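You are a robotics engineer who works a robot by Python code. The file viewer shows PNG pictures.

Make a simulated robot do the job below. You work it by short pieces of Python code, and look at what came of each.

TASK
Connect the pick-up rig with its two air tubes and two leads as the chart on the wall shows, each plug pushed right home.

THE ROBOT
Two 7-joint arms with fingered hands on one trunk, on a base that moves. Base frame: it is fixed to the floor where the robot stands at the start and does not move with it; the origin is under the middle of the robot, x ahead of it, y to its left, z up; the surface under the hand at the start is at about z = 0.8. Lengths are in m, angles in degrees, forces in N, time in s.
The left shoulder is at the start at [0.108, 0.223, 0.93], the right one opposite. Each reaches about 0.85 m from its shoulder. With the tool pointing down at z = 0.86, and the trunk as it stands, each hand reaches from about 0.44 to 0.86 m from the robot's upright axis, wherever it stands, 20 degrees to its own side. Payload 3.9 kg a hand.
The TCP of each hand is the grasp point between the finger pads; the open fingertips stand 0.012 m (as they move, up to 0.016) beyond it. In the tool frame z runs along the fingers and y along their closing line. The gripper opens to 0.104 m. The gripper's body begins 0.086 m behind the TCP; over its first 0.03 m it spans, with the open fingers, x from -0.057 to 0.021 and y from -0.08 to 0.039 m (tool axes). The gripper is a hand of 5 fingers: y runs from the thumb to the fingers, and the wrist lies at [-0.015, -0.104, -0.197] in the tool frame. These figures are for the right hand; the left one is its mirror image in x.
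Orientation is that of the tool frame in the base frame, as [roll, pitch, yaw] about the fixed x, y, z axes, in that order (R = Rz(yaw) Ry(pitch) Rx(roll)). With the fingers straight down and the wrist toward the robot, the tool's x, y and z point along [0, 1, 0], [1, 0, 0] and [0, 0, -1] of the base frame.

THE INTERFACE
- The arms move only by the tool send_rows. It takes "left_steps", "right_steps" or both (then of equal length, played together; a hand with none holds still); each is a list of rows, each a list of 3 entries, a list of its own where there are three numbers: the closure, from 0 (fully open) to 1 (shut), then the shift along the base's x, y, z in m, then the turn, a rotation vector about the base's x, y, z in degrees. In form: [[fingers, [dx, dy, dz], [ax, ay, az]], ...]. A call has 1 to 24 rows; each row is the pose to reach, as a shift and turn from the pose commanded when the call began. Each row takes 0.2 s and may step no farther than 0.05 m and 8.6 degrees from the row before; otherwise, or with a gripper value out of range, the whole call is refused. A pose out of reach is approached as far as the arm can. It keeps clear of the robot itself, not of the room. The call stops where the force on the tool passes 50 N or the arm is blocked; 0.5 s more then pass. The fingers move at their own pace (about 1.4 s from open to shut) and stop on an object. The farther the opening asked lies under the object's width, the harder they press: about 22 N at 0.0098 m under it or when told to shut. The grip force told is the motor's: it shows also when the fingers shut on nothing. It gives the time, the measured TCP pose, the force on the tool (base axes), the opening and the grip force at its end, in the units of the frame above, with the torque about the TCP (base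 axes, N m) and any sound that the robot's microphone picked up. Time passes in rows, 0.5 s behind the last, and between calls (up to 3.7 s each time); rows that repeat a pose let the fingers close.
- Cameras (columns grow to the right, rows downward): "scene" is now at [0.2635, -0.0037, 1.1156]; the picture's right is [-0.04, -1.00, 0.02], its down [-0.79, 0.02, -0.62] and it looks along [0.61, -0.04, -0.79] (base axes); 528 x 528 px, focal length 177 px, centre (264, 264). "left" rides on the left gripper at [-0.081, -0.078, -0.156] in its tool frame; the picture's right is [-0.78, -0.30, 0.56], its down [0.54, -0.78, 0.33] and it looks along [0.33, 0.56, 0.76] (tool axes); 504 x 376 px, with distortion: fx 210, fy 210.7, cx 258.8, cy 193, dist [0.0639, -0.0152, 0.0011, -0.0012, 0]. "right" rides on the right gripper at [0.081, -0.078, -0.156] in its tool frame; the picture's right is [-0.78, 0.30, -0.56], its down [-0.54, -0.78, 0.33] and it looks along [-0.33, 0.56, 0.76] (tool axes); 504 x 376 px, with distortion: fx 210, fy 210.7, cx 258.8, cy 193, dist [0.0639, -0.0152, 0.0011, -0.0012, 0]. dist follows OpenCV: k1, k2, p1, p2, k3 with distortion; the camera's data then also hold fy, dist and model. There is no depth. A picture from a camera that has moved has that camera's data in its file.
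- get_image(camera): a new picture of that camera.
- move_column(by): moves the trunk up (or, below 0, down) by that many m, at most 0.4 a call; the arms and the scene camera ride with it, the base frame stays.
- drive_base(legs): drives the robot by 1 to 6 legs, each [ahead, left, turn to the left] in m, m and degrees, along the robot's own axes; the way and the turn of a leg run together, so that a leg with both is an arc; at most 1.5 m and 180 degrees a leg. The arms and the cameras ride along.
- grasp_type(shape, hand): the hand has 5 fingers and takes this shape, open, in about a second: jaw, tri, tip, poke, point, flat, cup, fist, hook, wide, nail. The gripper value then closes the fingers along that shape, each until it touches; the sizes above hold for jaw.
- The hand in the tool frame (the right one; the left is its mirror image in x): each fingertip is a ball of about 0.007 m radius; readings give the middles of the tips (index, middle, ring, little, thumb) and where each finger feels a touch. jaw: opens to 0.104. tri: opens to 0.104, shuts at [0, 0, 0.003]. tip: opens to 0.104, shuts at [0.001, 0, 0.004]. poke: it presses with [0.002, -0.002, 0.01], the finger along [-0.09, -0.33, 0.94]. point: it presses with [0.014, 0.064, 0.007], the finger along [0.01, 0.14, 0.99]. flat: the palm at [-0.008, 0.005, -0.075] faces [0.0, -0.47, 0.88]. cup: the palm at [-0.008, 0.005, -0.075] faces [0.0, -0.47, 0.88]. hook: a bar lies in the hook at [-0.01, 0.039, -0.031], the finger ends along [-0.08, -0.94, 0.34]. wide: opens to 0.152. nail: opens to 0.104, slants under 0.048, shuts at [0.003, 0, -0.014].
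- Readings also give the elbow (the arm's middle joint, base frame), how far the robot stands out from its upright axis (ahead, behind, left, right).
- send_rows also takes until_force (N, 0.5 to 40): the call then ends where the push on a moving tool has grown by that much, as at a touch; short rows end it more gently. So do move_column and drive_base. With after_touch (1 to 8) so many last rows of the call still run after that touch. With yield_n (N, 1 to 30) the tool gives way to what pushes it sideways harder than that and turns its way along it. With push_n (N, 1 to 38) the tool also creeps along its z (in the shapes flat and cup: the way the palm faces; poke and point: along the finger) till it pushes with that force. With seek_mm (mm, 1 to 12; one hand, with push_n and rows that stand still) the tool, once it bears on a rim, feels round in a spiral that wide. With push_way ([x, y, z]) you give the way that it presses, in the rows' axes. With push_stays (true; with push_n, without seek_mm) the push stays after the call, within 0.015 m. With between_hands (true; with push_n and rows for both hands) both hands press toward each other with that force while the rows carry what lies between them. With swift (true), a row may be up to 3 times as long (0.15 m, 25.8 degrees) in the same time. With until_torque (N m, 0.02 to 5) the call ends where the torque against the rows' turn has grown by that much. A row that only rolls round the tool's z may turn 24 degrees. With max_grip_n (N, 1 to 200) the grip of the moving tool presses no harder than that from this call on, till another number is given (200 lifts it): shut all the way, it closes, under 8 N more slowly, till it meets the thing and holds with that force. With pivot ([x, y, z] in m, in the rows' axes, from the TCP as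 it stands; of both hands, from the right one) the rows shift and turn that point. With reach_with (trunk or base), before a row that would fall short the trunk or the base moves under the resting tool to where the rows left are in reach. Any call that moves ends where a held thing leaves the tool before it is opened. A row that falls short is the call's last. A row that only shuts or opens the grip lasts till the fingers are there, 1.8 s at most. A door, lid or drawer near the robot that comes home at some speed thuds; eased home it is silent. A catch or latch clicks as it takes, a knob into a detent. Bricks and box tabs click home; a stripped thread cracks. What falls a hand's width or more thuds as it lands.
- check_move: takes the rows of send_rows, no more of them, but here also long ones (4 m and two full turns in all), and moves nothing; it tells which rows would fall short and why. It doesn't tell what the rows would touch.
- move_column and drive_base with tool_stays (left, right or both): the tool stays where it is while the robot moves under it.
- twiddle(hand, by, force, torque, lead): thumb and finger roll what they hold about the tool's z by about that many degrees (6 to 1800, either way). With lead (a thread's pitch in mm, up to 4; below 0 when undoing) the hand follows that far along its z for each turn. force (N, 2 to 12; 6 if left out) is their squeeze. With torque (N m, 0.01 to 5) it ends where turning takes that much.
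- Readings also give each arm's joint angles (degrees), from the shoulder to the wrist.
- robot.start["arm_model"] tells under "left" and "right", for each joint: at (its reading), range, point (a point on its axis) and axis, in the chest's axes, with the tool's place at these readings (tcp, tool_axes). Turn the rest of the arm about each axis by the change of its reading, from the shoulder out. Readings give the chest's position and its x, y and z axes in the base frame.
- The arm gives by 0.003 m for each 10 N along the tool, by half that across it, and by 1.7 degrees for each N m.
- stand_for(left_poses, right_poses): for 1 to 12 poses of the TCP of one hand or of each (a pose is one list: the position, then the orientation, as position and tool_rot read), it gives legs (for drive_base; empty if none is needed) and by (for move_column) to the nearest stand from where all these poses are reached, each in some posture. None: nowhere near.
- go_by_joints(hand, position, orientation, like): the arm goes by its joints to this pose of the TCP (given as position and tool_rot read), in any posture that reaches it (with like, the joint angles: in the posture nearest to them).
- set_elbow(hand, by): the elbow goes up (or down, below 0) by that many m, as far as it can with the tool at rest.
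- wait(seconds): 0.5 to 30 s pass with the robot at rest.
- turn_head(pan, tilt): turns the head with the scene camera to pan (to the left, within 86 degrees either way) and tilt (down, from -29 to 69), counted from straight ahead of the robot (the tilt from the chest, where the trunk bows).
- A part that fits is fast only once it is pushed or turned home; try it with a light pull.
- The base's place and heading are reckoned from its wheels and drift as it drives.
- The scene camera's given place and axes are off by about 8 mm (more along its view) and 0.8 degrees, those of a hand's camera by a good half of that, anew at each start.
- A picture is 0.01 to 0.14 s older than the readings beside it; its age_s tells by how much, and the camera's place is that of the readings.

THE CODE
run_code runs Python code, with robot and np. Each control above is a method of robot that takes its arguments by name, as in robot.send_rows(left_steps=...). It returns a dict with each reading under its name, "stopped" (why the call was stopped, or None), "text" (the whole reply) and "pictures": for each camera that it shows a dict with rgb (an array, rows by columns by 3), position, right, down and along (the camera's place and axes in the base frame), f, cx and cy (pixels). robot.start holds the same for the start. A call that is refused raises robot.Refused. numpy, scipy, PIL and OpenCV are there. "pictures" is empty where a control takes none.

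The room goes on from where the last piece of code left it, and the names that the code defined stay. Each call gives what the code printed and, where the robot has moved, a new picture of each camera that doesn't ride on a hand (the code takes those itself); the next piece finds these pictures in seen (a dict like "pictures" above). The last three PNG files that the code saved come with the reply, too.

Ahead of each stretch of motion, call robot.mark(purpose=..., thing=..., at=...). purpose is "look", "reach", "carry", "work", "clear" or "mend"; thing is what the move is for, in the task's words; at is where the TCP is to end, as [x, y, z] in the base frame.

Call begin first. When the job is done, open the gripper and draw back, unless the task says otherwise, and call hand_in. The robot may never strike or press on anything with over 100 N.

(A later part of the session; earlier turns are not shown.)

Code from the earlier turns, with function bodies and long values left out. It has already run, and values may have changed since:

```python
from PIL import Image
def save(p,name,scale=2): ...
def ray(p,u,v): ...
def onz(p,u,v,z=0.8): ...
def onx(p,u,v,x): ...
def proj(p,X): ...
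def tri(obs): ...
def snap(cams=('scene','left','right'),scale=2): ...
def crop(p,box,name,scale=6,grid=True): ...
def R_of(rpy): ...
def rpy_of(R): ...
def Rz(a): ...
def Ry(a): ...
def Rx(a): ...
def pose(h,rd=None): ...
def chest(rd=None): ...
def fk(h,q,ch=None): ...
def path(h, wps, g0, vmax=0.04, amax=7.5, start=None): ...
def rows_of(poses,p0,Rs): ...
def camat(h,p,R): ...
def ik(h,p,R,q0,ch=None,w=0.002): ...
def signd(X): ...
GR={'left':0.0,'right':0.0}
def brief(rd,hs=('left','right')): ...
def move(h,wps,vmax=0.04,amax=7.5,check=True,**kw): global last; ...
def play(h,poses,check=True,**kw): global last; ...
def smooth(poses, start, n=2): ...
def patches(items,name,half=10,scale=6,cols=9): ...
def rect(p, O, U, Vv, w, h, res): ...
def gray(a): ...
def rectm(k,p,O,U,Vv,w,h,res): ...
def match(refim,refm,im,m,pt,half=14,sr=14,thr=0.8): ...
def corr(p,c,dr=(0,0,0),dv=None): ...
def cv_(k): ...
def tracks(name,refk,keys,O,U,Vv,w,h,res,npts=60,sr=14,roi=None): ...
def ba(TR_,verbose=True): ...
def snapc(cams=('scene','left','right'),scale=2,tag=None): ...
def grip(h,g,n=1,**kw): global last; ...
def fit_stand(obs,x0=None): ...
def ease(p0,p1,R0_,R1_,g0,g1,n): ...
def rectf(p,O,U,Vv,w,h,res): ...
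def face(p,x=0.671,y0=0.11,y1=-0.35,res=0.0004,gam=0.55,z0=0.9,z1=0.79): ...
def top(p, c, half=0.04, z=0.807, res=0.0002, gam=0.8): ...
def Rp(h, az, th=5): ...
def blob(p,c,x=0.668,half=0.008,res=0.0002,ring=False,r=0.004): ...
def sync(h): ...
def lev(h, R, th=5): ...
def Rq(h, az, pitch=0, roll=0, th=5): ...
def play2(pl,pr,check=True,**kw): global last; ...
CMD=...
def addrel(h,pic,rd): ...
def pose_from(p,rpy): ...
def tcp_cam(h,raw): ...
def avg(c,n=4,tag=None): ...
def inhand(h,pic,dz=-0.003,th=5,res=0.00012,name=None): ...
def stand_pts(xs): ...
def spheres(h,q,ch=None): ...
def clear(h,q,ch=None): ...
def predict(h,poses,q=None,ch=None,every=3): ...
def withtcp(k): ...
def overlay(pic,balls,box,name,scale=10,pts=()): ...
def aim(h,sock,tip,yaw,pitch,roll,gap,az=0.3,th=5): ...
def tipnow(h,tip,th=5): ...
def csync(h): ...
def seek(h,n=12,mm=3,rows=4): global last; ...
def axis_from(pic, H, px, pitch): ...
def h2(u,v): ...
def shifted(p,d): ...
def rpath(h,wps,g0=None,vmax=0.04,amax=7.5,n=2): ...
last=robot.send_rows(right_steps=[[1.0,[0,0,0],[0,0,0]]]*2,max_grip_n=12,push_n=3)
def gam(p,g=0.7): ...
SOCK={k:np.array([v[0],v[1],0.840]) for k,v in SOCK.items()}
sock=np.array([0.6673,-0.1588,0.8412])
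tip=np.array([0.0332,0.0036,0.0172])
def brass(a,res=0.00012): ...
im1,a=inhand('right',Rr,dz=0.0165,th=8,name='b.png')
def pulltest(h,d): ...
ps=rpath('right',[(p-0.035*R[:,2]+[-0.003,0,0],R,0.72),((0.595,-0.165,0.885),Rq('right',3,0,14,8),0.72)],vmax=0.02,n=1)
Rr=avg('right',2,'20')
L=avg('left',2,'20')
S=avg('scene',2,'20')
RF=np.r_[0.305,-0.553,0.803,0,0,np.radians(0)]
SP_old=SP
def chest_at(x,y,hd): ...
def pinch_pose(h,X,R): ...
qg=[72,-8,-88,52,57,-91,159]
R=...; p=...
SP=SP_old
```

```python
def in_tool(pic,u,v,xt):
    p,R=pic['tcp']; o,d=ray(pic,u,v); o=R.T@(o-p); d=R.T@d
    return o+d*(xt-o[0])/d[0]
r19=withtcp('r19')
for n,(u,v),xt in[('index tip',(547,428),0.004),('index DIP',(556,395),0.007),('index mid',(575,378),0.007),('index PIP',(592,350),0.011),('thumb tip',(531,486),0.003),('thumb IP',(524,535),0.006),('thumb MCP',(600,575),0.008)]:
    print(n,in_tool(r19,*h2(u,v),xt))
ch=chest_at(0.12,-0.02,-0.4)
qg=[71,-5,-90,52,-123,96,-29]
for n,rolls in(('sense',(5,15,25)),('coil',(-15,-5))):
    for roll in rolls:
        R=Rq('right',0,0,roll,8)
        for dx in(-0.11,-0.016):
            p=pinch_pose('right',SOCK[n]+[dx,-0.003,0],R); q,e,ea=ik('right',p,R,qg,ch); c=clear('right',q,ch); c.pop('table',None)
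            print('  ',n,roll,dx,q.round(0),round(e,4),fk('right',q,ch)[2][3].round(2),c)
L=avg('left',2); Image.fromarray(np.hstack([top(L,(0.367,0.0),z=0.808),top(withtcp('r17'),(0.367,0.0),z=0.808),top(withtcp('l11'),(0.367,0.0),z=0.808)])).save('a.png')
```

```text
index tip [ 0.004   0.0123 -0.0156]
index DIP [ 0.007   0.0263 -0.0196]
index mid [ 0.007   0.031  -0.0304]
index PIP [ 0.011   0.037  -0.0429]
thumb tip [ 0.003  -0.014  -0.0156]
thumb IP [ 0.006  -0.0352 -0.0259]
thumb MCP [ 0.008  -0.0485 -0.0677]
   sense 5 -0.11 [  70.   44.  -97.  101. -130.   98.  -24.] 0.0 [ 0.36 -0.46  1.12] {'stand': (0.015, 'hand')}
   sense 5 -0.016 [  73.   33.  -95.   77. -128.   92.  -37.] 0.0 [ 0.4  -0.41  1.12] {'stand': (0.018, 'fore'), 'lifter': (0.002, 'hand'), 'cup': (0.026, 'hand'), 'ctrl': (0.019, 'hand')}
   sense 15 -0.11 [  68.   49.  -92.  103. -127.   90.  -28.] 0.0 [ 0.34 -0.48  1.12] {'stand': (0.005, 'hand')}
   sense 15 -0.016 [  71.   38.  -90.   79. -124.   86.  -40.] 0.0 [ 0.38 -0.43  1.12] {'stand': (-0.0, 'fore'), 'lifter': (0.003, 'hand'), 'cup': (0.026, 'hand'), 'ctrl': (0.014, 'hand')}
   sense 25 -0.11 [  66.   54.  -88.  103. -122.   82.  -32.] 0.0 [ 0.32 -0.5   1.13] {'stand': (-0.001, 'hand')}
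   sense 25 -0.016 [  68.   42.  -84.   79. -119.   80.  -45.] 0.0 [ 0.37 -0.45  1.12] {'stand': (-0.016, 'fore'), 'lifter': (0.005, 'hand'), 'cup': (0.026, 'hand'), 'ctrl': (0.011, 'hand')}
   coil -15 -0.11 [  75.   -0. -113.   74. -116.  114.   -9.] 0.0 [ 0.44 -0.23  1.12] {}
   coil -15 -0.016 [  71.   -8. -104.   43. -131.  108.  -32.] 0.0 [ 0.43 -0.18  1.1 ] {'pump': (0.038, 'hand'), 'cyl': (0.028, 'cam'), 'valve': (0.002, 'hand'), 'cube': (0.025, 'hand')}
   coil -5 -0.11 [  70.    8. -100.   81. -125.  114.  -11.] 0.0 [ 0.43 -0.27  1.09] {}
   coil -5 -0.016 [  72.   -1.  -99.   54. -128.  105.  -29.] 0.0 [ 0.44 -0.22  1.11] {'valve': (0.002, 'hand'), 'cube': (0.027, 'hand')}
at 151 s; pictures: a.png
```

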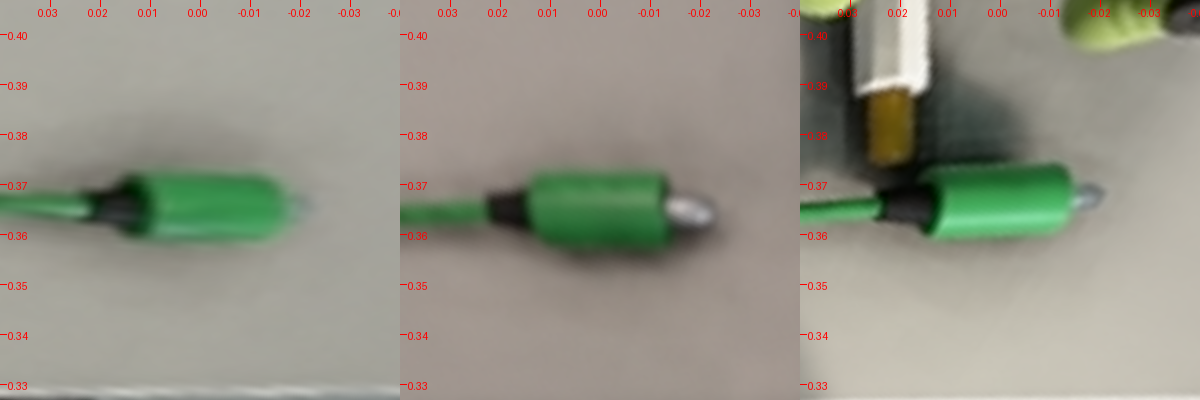

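```python
def Pp(h,X,az,pitch=0,roll=0,th=8,g=1):
    R=Rq(h,az,pitch,roll,th); return (pinch_pose(h,X,R),R,g)
csync('right')
for by in(0.02,):
    dy=by-last['robot x, y, heading'][1]; ch=chest_at(0.12,by,-0.4)
    st=(CMD['right'][0]+[0,dy,0],CMD['right'][1])
    a_=smooth(path('right',[Pp('right',(0.48,0.01,0.90),-45),Pp('right',(0.365,0.003,0.84),-90),Pp('right',(0.365,0.003,0.807),-90)],1,start=st),st)
    q=predict('right',a_,ch=ch,every=4); st=a_[-1][:2]
    print('lift')
    b_=smooth(path('right',[Pp('right',(0.38,-0.03,0.90),-85),Pp('right',(0.43,-0.25,1.15),-50,15),Pp('right',(0.43,-0.50,1.30),-10,20)],1,start=st),st)
    q=predict('right',b_,q,ch=ch,every=4); st=b_[-1][:2]
    print('lay')
    c_=smooth(path('right',[Pp('right',(0.43,-0.30,1.08),10,15),Pp('right',(0.47,-0.25,0.95),10,5),Pp('right',(0.545,-0.275,0.85),0,0,8),Pp('right',(0.60,-0.303,0.84),0,0,8),Pp('right',(0.655,-0.303,0.84),0,0,8)],1,start=st),st)
    q=predict('right',c_,q,ch=ch,every=2)
```

```text
0 [0.579 0.022 0.885] [  76.    2.  -92.   77. -114.  108.   -9.] 0.0 0.0 elb [ 0.45 -0.2   1.13] {}
4 [0.513 0.015 0.885] [ 77.  -2. -96.  75. -96. 114.  23.] 0.0 0.0 elb [ 0.45 -0.18  1.14] {}
8 [0.441 0.008 0.865] [ 73.   1. -95.  80. -82. 110.  55.] 0.0 0.0 elb [ 0.44 -0.19  1.11] {}
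12 [0.372 0.004 0.816] [ 63.  11. -93.  90. -82.  95.  84.] 0.0 0.0 elb [ 0.42 -0.25  1.06] {}
13 [0.365 0.004 0.792] [ 61.  10. -95.  88. -84.  93.  82.] 0.0 0.0 elb [ 0.41 -0.24  1.05] {'table': (0.009, 'hand')}
lift
0 [ 0.37  -0.007  0.823] [ 64.  12. -94.  93. -82.  96.  83.] 0.0 0.0 elb [ 0.42 -0.26  1.07] {}
4 [ 0.391 -0.079  0.941] [ 76.  21. -88. 106. -71. 110.  82.] 0.0 0.0 elb [ 0.43 -0.3   1.13] {}
8 [ 0.415 -0.178  1.052] [ 105.   31. -102.  116.  -59.  114.   64.] 0.0 0.0 elb [ 0.41 -0.36  1.28] {}
12 [ 0.432 -0.284  1.153] [ 142.   40. -127.  123.  -63.  114.   28.] 0.0 0.0 elb [ 0.3  -0.4   1.41] {}
16 [ 0.433 -0.408  1.229] [ 169.   55. -146.  124.  -86.  114.  -16.] 0.0175 1.5 elb [ 0.18 -0.47  1.4 ] {}
17 [ 0.434 -0.439  1.248] [ 169.   59. -146.  119.  -94.  114.  -28.] 0.0374 2.5 elb [ 0.18 -0.48  1.38] {}
18 [ 0.434 -0.47   1.267] [ 169.   68. -140.  114. -103.  114.  -46.] 0.0504 1.8 elb [ 0.17 -0.5   1.34] {}
19 [ 0.434 -0.501  1.286] [ 169.   82. -128.  112. -115.  114.  -66.] 0.0415 6.6 elb [ 0.15 -0.53  1.27] {}
lay
0 [ 0.434 -0.476  1.258] [ 169.   81. -132.  118. -112.  114.  -60.] 0.0405 5.0 elb [ 0.15 -0.53  1.27] {}
1 [ 0.434 -0.45   1.23 ] [ 169.   79. -136.  124. -108.  114.  -52.] 0.0353 2.6 elb [ 0.16 -0.52  1.28] {}
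2 [ 0.434 -0.425  1.203] [ 169.   78. -139.  131. -106.  114.  -45.] 0.0239 0.9 elb [ 0.16 -0.52  1.29] {}
3 [ 0.434 -0.4    1.175] [ 169.   79. -141.  138. -105.  114.  -40.] 0.0082 0.3 elb [ 0.16 -0.52  1.28] {}
4 [ 0.433 -0.375  1.148] [ 167.   78. -142.  143. -106.  112.  -35.] 0.0 0.0 elb [ 0.16 -0.52  1.29] {}
5 [ 0.433 -0.35   1.12 ] [ 155.   74. -136.  143. -105.  109.  -30.] 0.0068 2.1 elb [ 0.19 -0.51  1.3 ] {}
6 [ 0.434 -0.325  1.092] [ 140.   70. -126.  143. -105.  108.  -26.] 0.0131 4.1 elb [ 0.22 -0.51  1.3 ] {}
7 [ 0.437 -0.304  1.063] [ 124.   66. -117.  143. -109.  108.  -22.] 0.0165 5.1 elb [ 0.26 -0.5   1.29] {}
8 [ 0.443 -0.288  1.032] [ 112.   62. -113.  143. -114.  110.  -16.] 0.0112 3.3 elb [ 0.29 -0.48  1.27] {}
10 [ 0.462 -0.263  0.968] [ 101.   54. -117.  139. -122.  107.  -10.] 0.0 0.0 elb [ 0.33 -0.46  1.24] {}
12 [ 0.489 -0.257  0.91 ] [  95.   49. -118.  128. -123.  100.  -11.] 0.0 0.0 elb [ 0.36 -0.44  1.22] {'stand': (0.043, 'hand')}
14 [ 0.526 -0.268  0.861] [  89.   47. -118.  114. -122.   91.  -15.] 0.0 0.0 elb [ 0.36 -0.43  1.2 ] {'stand': (0.025, 'hand')}
16 [ 0.572 -0.287  0.832] [  86.   45. -117.  100. -120.   84.  -23.] 0.0 0.0 elb [ 0.37 -0.42  1.19] {'stand': (0.029, 'hand')}
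18 [ 0.627 -0.3    0.825] [  85.   40. -115.   85. -117.   80.  -31.] 0.0 0.0 elb [ 0.39 -0.4   1.18] {'stand': (0.032, 'fore'), 'lifter': (0.028, 'hand'), 'ctrl': (0.039, 'hand')}
19 [ 0.654 -0.301  0.825] [  85.   37. -115.   78. -115.   78.  -36.] 0.0 0.0 elb [ 0.4  -0.39  1.18] {'stand': (0.027, 'fore'), 'lifter': (0.001, 'hand'), 'cup': (0.024, 'hand'), 'ctrl': (0.016, 'hand')}
at 151 s; pictures: none, as the robot has not moved
```

```python
GA=np.array([0.3655,0.0,0.807])
a_=rpath('right',[Pp('right',(0.52,-0.10,0.91),35,0,5,4,0.72),Pp('right',(0.41,-0.02,0.89),80,0,0,0,0.72),Pp('right',GA+[0,0,0.03],90,0,0,0,0.72)])
q=predict('right',a_,every=4); st=a_[-1][:2]
b_=smooth(path('right',[Pp('right',GA,90,0,0,0),Pp('right',(0.38,-0.05,0.83),90,0,0,0),Pp('right',(0.375,-0.3,0.83),90,0,0,0),Pp('right',(0.375,-0.57,0.83),90,0,0,0),Pp('right',(0.375,-0.575,0.807),90,0,0,0)],1,start=st),st)
q=predict('right',b_,q,every=2)
print(robot.check_move(right_steps=rows_of((a_+b_)[::2][:24],*CMD['right']))['text'])
```

```text
0 [ 0.58  -0.152  0.887] [  78.    2.  -94.   79. -117.  104.  -19.] 0.0 0.0 elb [ 0.45 -0.39  1.14] {}
4 [ 0.518 -0.101  0.893] [  81.   -6. -100.   87. -119.  106.  -30.] 0.0 0.0 elb [ 0.45 -0.34  1.15] {}
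8 [ 0.456 -0.056  0.884] [  82.  -12. -107.   96. -125.  102.  -39.] 0.0 0.0 elb [ 0.44 -0.31  1.16] {}
12 [ 0.387 -0.013  0.847] [  80.  -20. -115.   99. -132.   95.  -48.] 0.0 0.0 elb [ 0.42 -0.27  1.15] {}
13 [ 0.366 -0.003  0.822] [  77.  -22. -119.   98. -136.   93.  -48.] 0.0 0.0 elb [ 0.41 -0.25  1.13] {}
0 [ 0.368 -0.012  0.808] [  76.  -21. -121.   98. -138.   92.  -48.] 0.0 0.0 elb [ 0.42 -0.26  1.13] {}
2 [ 0.377 -0.057  0.811] [  78.  -15. -122.  107. -140.   92.  -45.] 0.0 0.0 elb [ 0.43 -0.3   1.13] {}
4 [ 0.379 -0.124  0.815] [  81.   -5. -126.  119. -144.   92.  -41.] 0.0 0.0 elb [ 0.45 -0.35  1.15] {}
6 [ 0.377 -0.196  0.815] [  84.    4. -133.  129. -151.   91.  -38.] 0.0 0.0 elb [ 0.45 -0.4   1.16] {}
8 [ 0.376 -0.267  0.815] [  87.   15. -142.  137. -161.   89.  -36.] 0.0 0.0 elb [ 0.45 -0.47  1.18] {}
9 [ 0.375 -0.304  0.815] [  90.   20. -146.  139. -163.   86.  -37.] 0.0028 1.7 elb [ 0.44 -0.5   1.19] {'stand': (0.041, 'hand')}
10 [ 0.375 -0.342  0.815] [  91.   29. -146.  140. -163.   83.  -44.] 0.0081 5.0 elb [ 0.42 -0.54  1.2 ] {'stand': (0.033, 'hand')}
11 [ 0.375 -0.38   0.815] [  93.   41. -146.  140. -163.   76.  -55.] 0.0121 8.0 elb [ 0.38 -0.6   1.21] {'stand': (0.025, 'hand')}
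12 [ 0.375 -0.419  0.815] [ -31.   17.    6.  140. -163.   72. -171.] 0.0048 3.2 elb [-0.02 -0.49  0.94] {'stand': (0.035, 'hand')}
14 [ 0.375 -0.496  0.815] [ -35.   26.   17.  136. -154.   65. -171.] 0.0 0.0 elb [-0.03 -0.54  0.97] {'stand': (0.032, 'hand')}
16 [ 0.375 -0.56   0.807] [ -42.   37.   24.  128. -142.   54. -171.] 0.0 0.0 elb [-0.03 -0.6   1.01] {'stand': (0.027, 'hand')}
17 [ 0.375 -0.578  0.792] [ -44.   41.   23.  124. -140.   49. -171.] 0.0 0.0 elb [-0.03 -0.61  1.03] {'stand': (0.019, 'hand'), 'table': (0.015, 'hand')}
right hand would fall short: row 13, 14, 15, 16 (row 13: joint 3, 5 at its end (1 is at the shoulder); short by 0.05 m and 0.0 degrees; another posture of the arm reaches the last pose; with reach_with the robot looks for a place from which the rows are in reach)
right fingertips at the last pose, as now bent (base frame): [[0.397, -0.558, 0.821], [0.371, -0.569, 0.854], [0.368, -0.585, 0.863], [0.366, -0.596, 0.868], [0.353, -0.558, 0.822]]
at 151 s; pictures: scene
```

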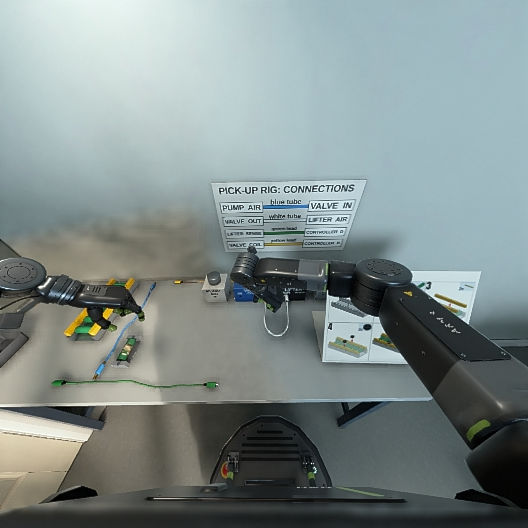

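```python
q=predict('right',a_,every=20); st=a_[-1][:2]
b_=smooth(path('right',[Pp('right',GA,90,0,0,0),Pp('right',(0.375,-0.03,0.835),90,0,8,0),Pp('right',(0.375,-0.2,0.835),85,0,24,0),Pp('right',(0.365,-0.40,0.835),75,0,24,-5),Pp('right',(0.365,-0.575,0.825),70,0,15,-8),Pp('right',(0.368,-0.58,0.81),70,0,5,-8)],1,start=st),st)
q=predict('right',b_,q,every=2)
print(robot.check_move(right_steps=rows_of((a_+b_)[1::2][:24],*CMD['right']))['text'])
```

```text
0 [ 0.58  -0.152  0.887] [  78.    2.  -94.   79. -117.  104.  -19.] 0.0 0.0 elb [ 0.45 -0.39  1.14] {}
13 [ 0.366 -0.003  0.822] [  77.  -22. -119.   98. -136.   93.  -48.] 0.0 0.0 elb [ 0.41 -0.25  1.13] {}
0 [ 0.367 -0.009  0.809] [  76.  -22. -121.   98. -137.   92.  -48.] 0.0 0.0 elb [ 0.41 -0.26  1.13] {}
2 [ 0.371 -0.04   0.815] [  78.  -14. -117.  104. -133.   87.  -52.] 0.0 0.0 elb [ 0.43 -0.3   1.13] {}
4 [ 0.371 -0.101  0.821] [  80.   -2. -117.  113. -130.   84.  -53.] 0.0 0.0 elb [ 0.45 -0.37  1.14] {}
6 [ 0.37  -0.169  0.821] [  82.   11. -118.  121. -128.   78.  -56.] 0.0 0.0 elb [ 0.45 -0.44  1.15] {}
8 [ 0.367 -0.236  0.822] [  84.   24. -122.  128. -129.   75.  -59.] 0.0 0.0 elb [ 0.43 -0.51  1.17] {}
10 [ 0.363 -0.303  0.822] [  87.   35. -127.  133. -132.   73.  -62.] 0.0 0.0 elb [ 0.4  -0.57  1.18] {'stand': (0.033, 'hand')}
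12 [ 0.36  -0.369  0.822] [  90.   48. -133.  136. -136.   70.  -68.] 0.0 0.0 elb [ 0.36 -0.63  1.2 ] {'stand': (0.023, 'hand')}
14 [ 0.359 -0.438  0.82 ] [  94.   62. -139.  136. -141.   67.  -76.] 0.0 0.0 elb [ 0.29 -0.68  1.21] {'stand': (0.023, 'hand')}
16 [ 0.359 -0.508  0.815] [  98.   77. -144.  134. -146.   63.  -88.] 0.0 0.0 elb [ 0.21 -0.71  1.21] {'stand': (0.022, 'hand')}
18 [ 0.361 -0.566  0.809] [ 100.   88. -144.  130. -150.   59.  -97.] 0.0 0.0 elb [ 0.15 -0.72  1.2 ] {'stand': (0.02, 'hand')}
20 [ 0.365 -0.584  0.796] [  98.   90. -146.  129. -163.   56.  -90.] 0.0045 2.9 elb [ 0.14 -0.72  1.2 ] {'stand': (0.018, 'hand')}
every row is in reach
right fingertips at the last pose, as now bent (base frame): [[0.386, -0.583, 0.813], [0.365, -0.582, 0.851], [0.36, -0.596, 0.863], [0.355, -0.605, 0.87], [0.346, -0.568, 0.822]]
at 151 s; pictures: scene
```

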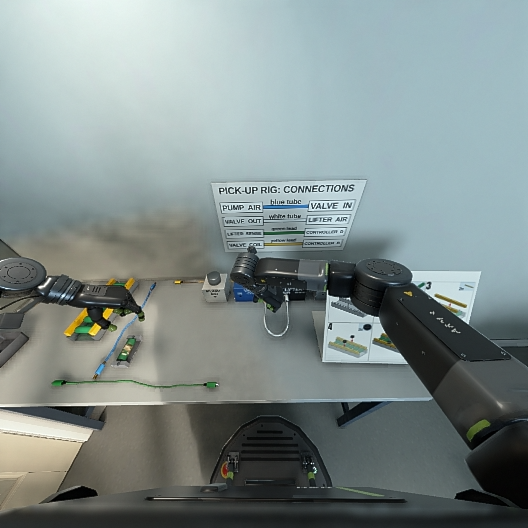

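```python
robot.mark(purpose="reach",thing="green lead, right plug",at=[0.365,0.0,0.793])
rr=play('right',a_)
Rr=avg('right',2); save(Rr,'right.png')
Image.fromarray(top(Rr,(0.366,0.0),z=0.8075,half=0.035,res=0.0001,gam=0.7)).save('a.png'); print(Rr['tcp'][0],CMD['right'][0])
```

```text
right p [0.3645, -0.0001, 0.8227] rot [179.9, 0.2, 90.0] F [0.0, 0.2, -0.6] T [-0.01, 0.0, -0.01] w 0.0293 ff 0.1 q [54.6, -14.2, -104.1, 98.8, -159.5, 107.2, -69.3]
t 154.3 stopped None {"right joints allow a turn about the tool's z of": [10.0, -100.0]}
[ 0.3647 -0.0014  0.824 ] [ 0.3655 -0.003   0.8222]
at 154 s; pictures: scene, right.png, a.png
```

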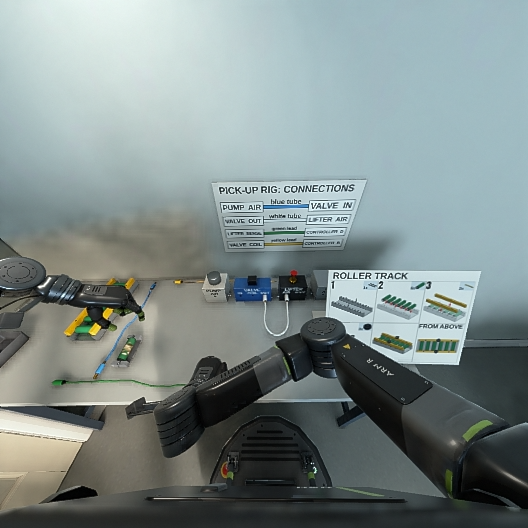

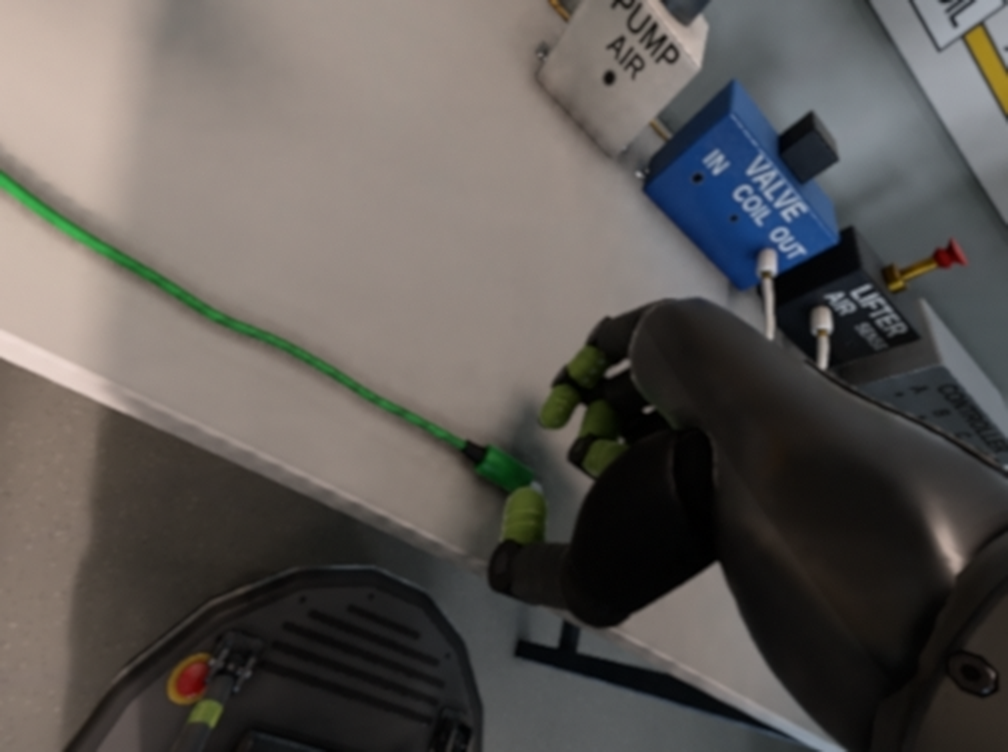

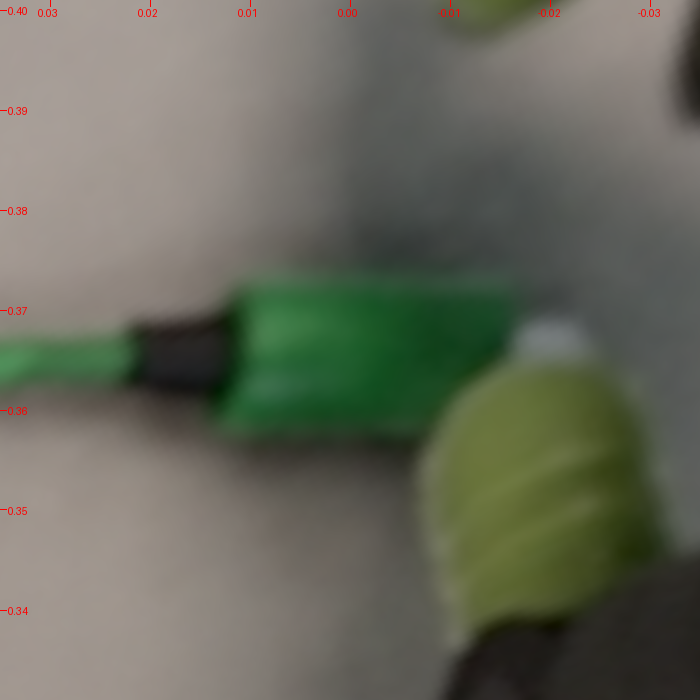

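```python
def nailpick(h,X,R,g=0.73,N=12,z0=0.806):
    global last
    p=pinch_pose(h,[X[0],X[1],0.8075],R)
    a=path(h,[(p+[0,0,0.010],R,g)],GR[h],vmax=0.02,start=CMD[h])
    rr=play(h,a)
    if rr is None or rr['stopped']: return None
    rr=move(h,[(p+[0,0,-0.005],R,g)],vmax=0.004,until_force=3,check=False)
    pic=avg(h,1); CMD[h]=pic['tcp']; return pic
def nailclose(h,N=12):
    global last
    last=robot.send_rows(**{h+'_steps':[[1.0,[0,0,0],[0,0,0]]]*2},max_grip_n=N,push_n=3); GR[h]=1; brief(last,(h,)); print(last[h+'_fingertips'])
    pic=avg(h,2); CMD[h]=pic['tcp']; return pic
CMD['right']=Rr['tcp']
pic=nailpick('right',(0.3657,-0.001),Rq('right',90,0,0,0))
im0,a=inhand('right',pic,dz=0.8075-pic['tcp'][0][2],th=0); print(pic['tcp'][0])
pic=nailclose('right',10); im1,a=inhand('right',pic,dz=0.0148,th=0)
robot.mark(purpose="carry",thing="green lead, out of the stand's way toward the controller",at=[0.365,-0.58,0.796])
ps=rpath('right',[Pp('right',(0.368,-0.01,0.83),90,0,3,0),Pp('right',(0.378,-0.08,0.85),88,0,15,0)],vmax=0.025,n=1)
rr=play('right',ps)
Rr=avg('right',2); im2,a=inhand('right',Rr,dz=0.0148,th=0); save(Rr,'right.png'); Image.fromarray(np.hstack([im0,im1,im2])).save('a.png')
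L=avg('left',2); save(L,'left.png')
```

```text
right p [0.3641, -0.0052, 0.8] rot [179.9, 0.3, 90.0] F [-0.9, 0.4, -0.1] T [0.01, 0.01, 0.01] w 0.0293 ff 0.0 q [51.3, -12.9, -105.0, 96.5, -163.2, 104.7, -70.7]
t 155.9 stopped None {"right joints allow a turn about the tool's z of": [10.0, -110.0]}
right p [0.3659, -0.0051, 0.7937] rot [179.8, 0.3, 89.9] F [0.1, -0.6, 2.1] T [0.03, -0.03, 0.02] w 0.0284 ff 0.1 q [51.0, -12.7, -105.9, 95.7, -163.6, 103.6, -70.1]
t 157.3 stopped stopped in row 4 (right hand): the force on the tool changed by as much as was asked; the commanded pose now lies on the row's line, as far along as the tool got {'right_touch': [[0.0065, 0.0167, -0.0074], None, None, None, None], "right joints allow a turn about the tool's z of": [10.0, -110.0], 'stopped in row 4 (right hand)': "the force on the tool changed by as much as was asked; the commanded pose now lies on the row's line, as far along as the tool got"}
[ 0.3664 -0.0048  0.7927]
right p [0.3653, -0.0032, 0.7926] rot [179.8, 0.2, 90.0] F [0.7, 0.5, 3.8] T [-0.02, -0.06, 0.0] w 0.0086 ff 9.2 q [50.9, -12.9, -106.0, 95.5, -163.6, 103.6, -70.1]
t 159.5 stopped None {'left_mean force': [-0.2, -0.08, -0.1], 'right_mean force': [0.4, 0.43, 3.08], 'right_touch': [[0.0036, 0.0084, -0.0121], None, None, None, [0.0025, -0.0081, -0.0149]], "right joints allow a turn about the tool's z of": [10.0, -110.0]}
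[[0.003, 0.0101, -0.0134], [-0.0077, -0.0042, -0.0561], [-0.0253, -0.0058, -0.0641], [-0.036, -0.007, -0.069], [0.0028, -0.0138, -0.0149]]
right p [0.3726, -0.0833, 0.8344] rot [-165.0, -0.2, 88.2] F [-0.3, 0.9, -0.6] T [0.01, 0.0, 0.0] w 0.0078 ff 10.2 q [55.5, 2.7, -94.2, 111.9, -146.6, 104.1, -74.6]
t 160.8 stopped None {'right_touch': [[0.003, 0.007, -0.0143], None, None, None, [0.0029, -0.0083, -0.0148]], "right joints allow a turn about the tool's z of": [270.0, -80.0]}
at 161 s; pictures: scene, right.png, a.png, left.png
```

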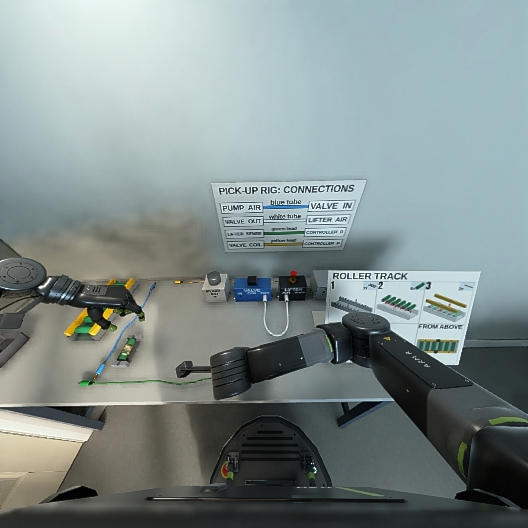

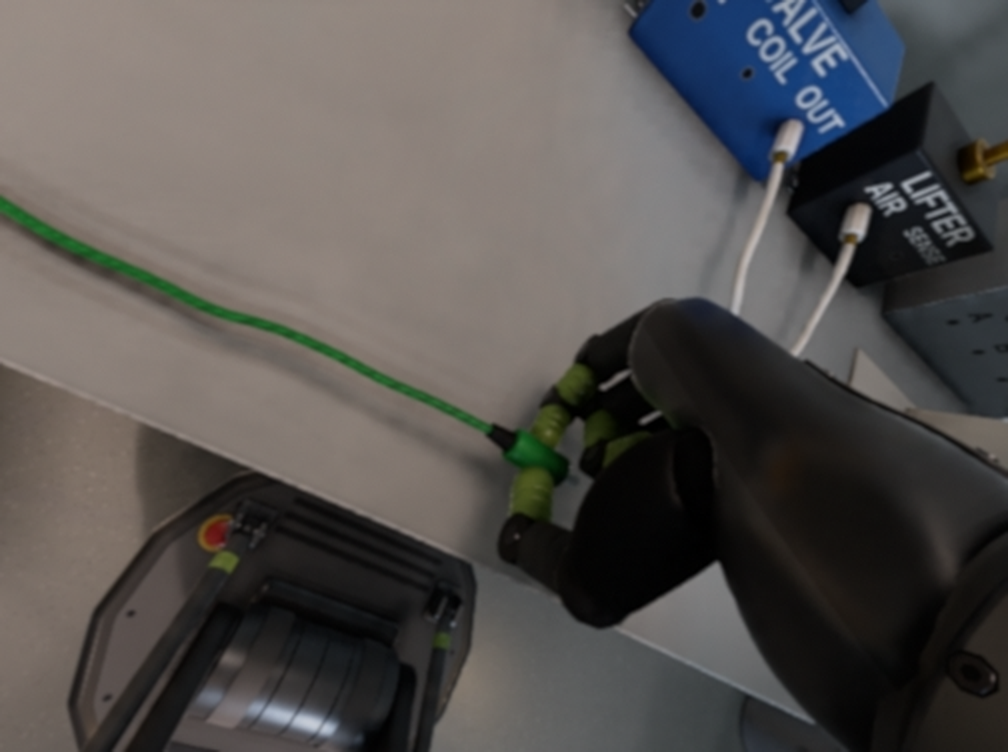

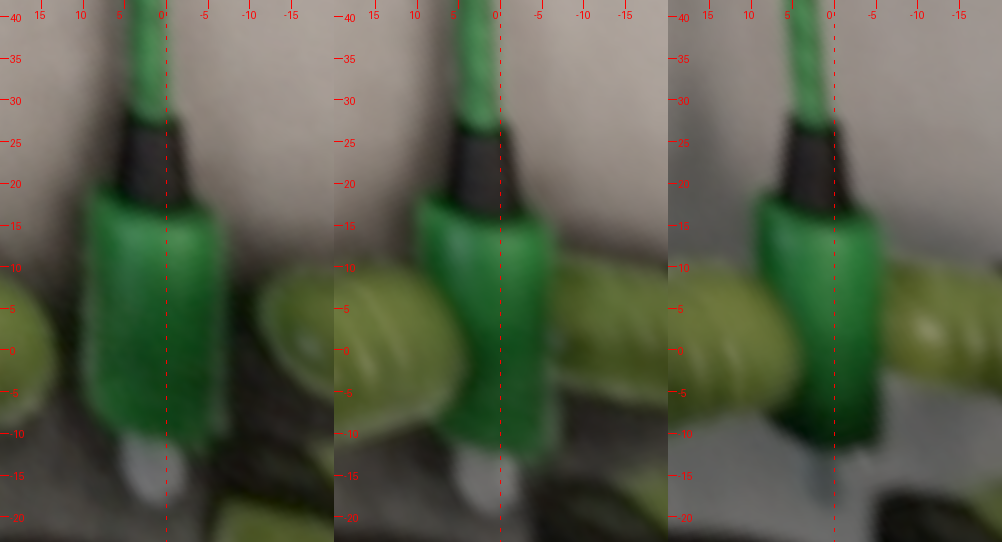

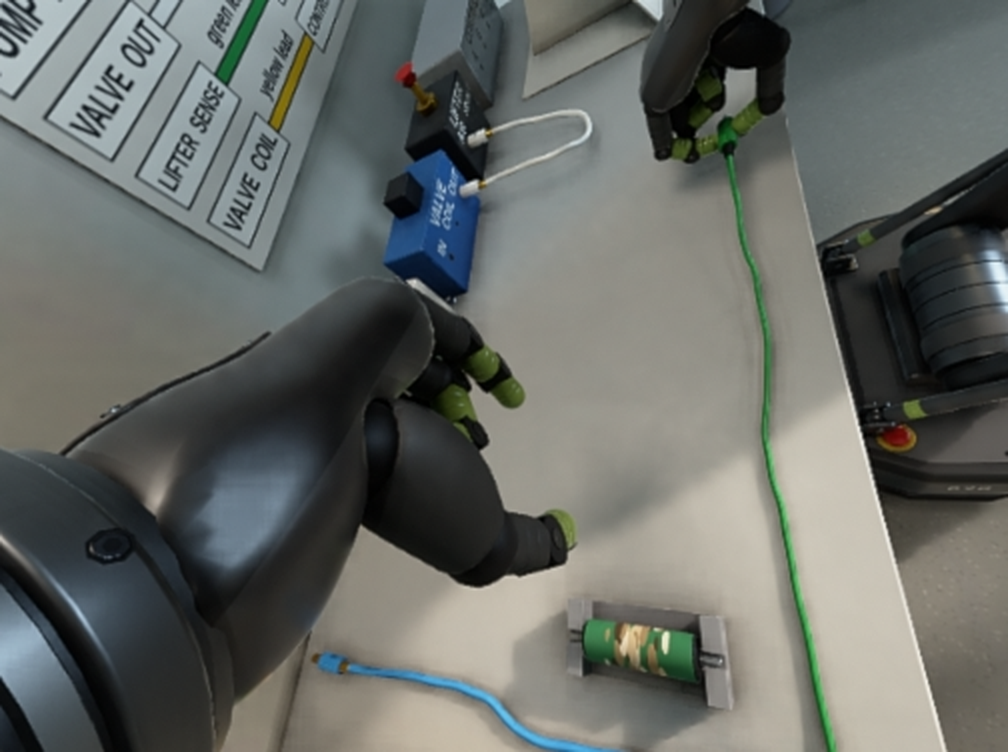

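```python
ps=rpath('right',[Pp('right',(0.378,-0.2,0.84),85,0,24,0),Pp('right',(0.368,-0.40,0.832),82,0,24,-3),Pp('right',(0.37,-0.56,0.822),82,0,15,-3),Pp('right',(0.372,-0.575,0.813),85,0,8,-3)])
q=predict('right',ps,every=2)
print(robot.check_move(right_steps=rows_of(ps,*CMD['right']))['text'])
```

```text
0 [ 0.373 -0.123  0.833] [  55.   10.  -92.  116. -144.  102.  -76.] 0.0 0.0 elb [ 0.39 -0.43  1.03] {}
2 [ 0.371 -0.2    0.827] [  55.   25.  -90.  124. -139.   97.  -80.] 0.0 0.0 elb [ 0.37 -0.52  1.04] {}
4 [ 0.368 -0.269  0.824] [  54.   38.  -90.  130. -139.   93.  -84.] 0.0 0.0 elb [ 0.34 -0.58  1.06] {'stand': (0.033, 'hand')}
6 [ 0.365 -0.336  0.821] [  54.   52.  -91.  134. -140.   86.  -89.] 0.0 0.0 elb [ 0.3  -0.64  1.08] {'stand': (0.02, 'hand')}
8 [ 0.363 -0.402  0.818] [  54.   65.  -92.  135. -140.   78.  -97.] 0.0 0.0 elb [ 0.25 -0.68  1.12] {'stand': (0.019, 'hand')}
10 [ 0.363 -0.467  0.814] [  52.   77.  -93.  134. -144.   66. -103.] 0.0 0.0 elb [ 0.2  -0.71  1.16] {'stand': (0.019, 'hand')}
12 [ 0.365 -0.53   0.81 ] [  51.   87.  -94.  130. -146.   54. -109.] 0.0 0.0 elb [ 0.15 -0.72  1.19] {'stand': (0.017, 'hand')}
14 [ 0.368 -0.569  0.803] [  49.   93.  -96.  127. -154.   43. -107.] 0.0 0.0 elb [ 0.13 -0.72  1.21] {'stand': (0.016, 'hand')}
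15 [ 0.37  -0.579  0.799] [  48.   94.  -98.  126. -163.   38. -103.] 0.0 0.0 elb [ 0.12 -0.72  1.21] {'stand': (0.017, 'hand')}
every row is in reach
right fingertips at the last pose, as now bent (base frame): [[0.38, -0.577, 0.808], [0.372, -0.585, 0.855], [0.37, -0.601, 0.863], [0.369, -0.613, 0.869], [0.357, -0.575, 0.814]]
at 161 s; pictures: scene
```

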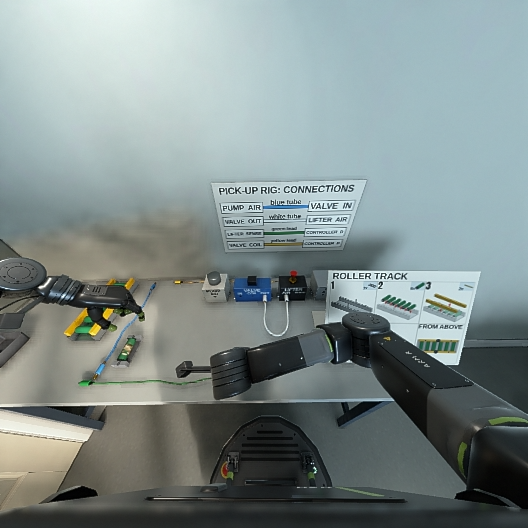

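```python
ps=rpath('right',[Pp('right',(0.375,-0.2,0.84),85,0,24,0),Pp('right',(0.364,-0.40,0.832),82,0,24,-3),Pp('right',(0.365,-0.555,0.822),82,0,15,-3),Pp('right',(0.367,-0.572,0.812),85,0,8,-3)])
rr=play('right',ps)
Rr=avg('right',1); save(Rr,'right.png')
```

```text
right p [0.3618, -0.5772, 0.7954] rot [-172.1, 3.0, 85.4] F [-0.2, -0.2, 0.0] T [-0.03, -0.01, -0.01] w 0.0082 ff 9.9 q [65.6, 94.5, -116.4, 127.1, -165.0, 39.1, -102.2]
t 165.3 stopped None {'right_touch': [[0.0036, 0.0048, -0.0139], None, None, None, [0.0036, -0.008, -0.0147]], "right joints allow a turn about the tool's z of": [0.0, -20.0]}
at 165 s; pictures: scene, right.png
```

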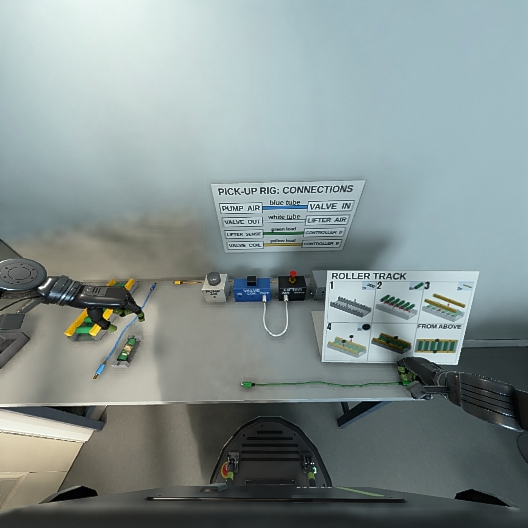

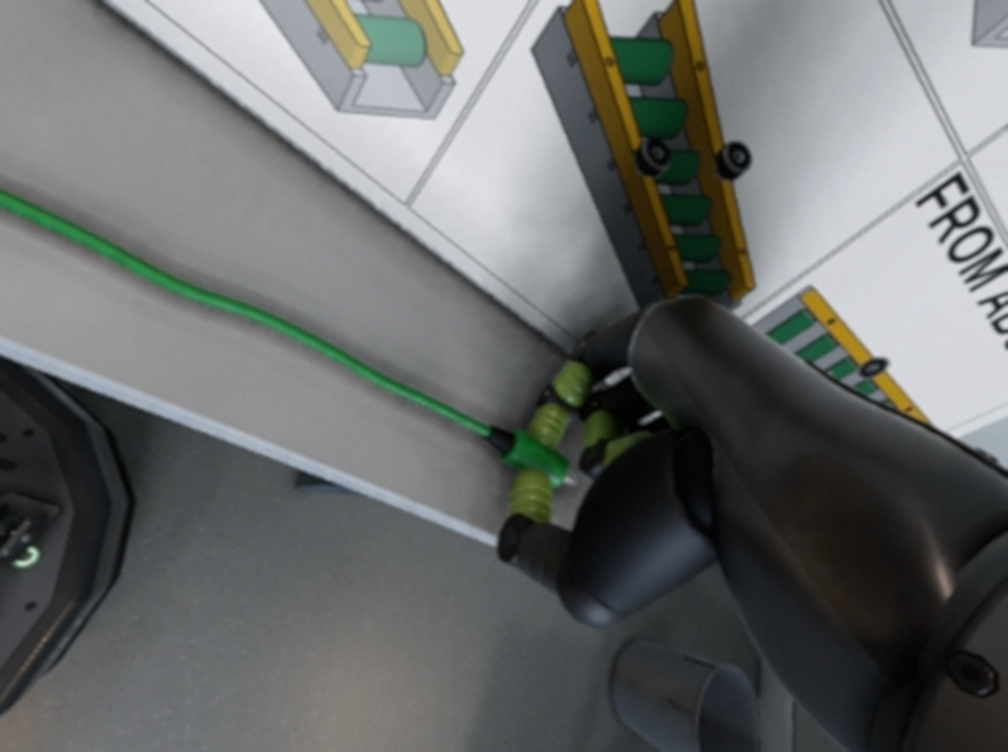

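```python
robot.mark(purpose="clear",thing="green lead, right plug",at=[0.365,-0.56,0.84])
p,R=CMD['right']
rr=play('right',[(p,R,0.76)],check=False)
S=avg('scene',1); L=avg('left',1)
GB=onz(S,246.5,385,0.8075); print(GB)
robot.mark(purpose="reach",thing="green lead, left plug",at=[GB[0],GB[1],0.793])
ps=rpath('right',[Pp('right',(0.366,-0.565,0.845),84,0,14,-3,0.76),Pp('right',(0.368,-0.40,0.86),82,0,24,0,0.74),Pp('right',(0.372,-0.22,0.86),86,0,18,5,0.73),Pp('right',GB+[0,0,0.03],90,0,0,8,0.73)])
q=predict('right',ps,every=3)
rr=play('right',ps)
Rr=avg('right',2); save(Rr,'right.png')
Image.fromarray(top(Rr,GB,z=0.8075,half=0.035,res=0.0001,gam=0.7)).save('a.png'); print(Rr['tcp'][0],CMD['right'][0])
```

```text
right p [0.3616, -0.5769, 0.7953] rot [-172.3, 3.0, 85.3] F [-0.2, 0.5, 1.4] T [0.04, -0.09, 0.02] w 0.0262 ff 0.2 q [65.6, 94.6, -116.3, 127.2, -165.1, 39.1, -102.2]
t 166.9 stopped None {'left_mean force': [-0.03, 0.05, 0.15], 'right_mean force': [-0.04, 0.14, 0.47], 'right_touch': [[0.0056, 0.0253, -0.007], None, None, None, None], "right joints allow a turn about the tool's z of": [0.0, -20.0]}
[ 0.3616 -0.1063  0.8075]
0 [ 0.363 -0.559  0.82 ] [  69.   93. -111.  130. -147.   48. -114.] 0.0 0.0 elb [ 0.12 -0.72  1.21] {'stand': (0.026, 'hand')}
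3 [ 0.362 -0.469  0.84 ] [  71.   81. -108.  137. -140.   64. -103.] 0.0 0.0 elb [ 0.19 -0.71  1.18] {'stand': (0.033, 'hand')}
6 [ 0.363 -0.366  0.846] [  70.   60. -105.  139. -137.   77.  -86.] 0.0 0.0 elb [ 0.29 -0.67  1.15] {'stand': (0.035, 'hand')}
9 [ 0.366 -0.257  0.845] [  67.   38. -103.  136. -141.   87.  -71.] 0.0 0.0 elb [ 0.37 -0.58  1.1 ] {}
12 [ 0.363 -0.145  0.83 ] [  61.   14. -108.  127. -158.   98.  -61.] 0.0 0.0 elb [ 0.4  -0.46  1.05] {}
13 [ 0.362 -0.107  0.822] [  61.    6. -112.  122. -163.  101.  -57.] 0.0 0.0 elb [ 0.41 -0.41  1.05] {}
right p [0.3618, -0.1067, 0.8226] rot [-179.9, -8.2, 90.2] F [-0.3, 0.4, -0.5] T [0.02, -0.01, -0.02] w 0.0266 ff 0.1 q [64.4, 4.5, -115.2, 122.6, -161.1, 99.8, -52.6]
t 170.4 stopped None {"right joints allow a turn about the tool's z of": [300.0, -20.0]}
[ 0.3627 -0.1052  0.8215] [ 0.3616 -0.1072  0.8224]
at 170 s; pictures: scene, right.png, a.png
```

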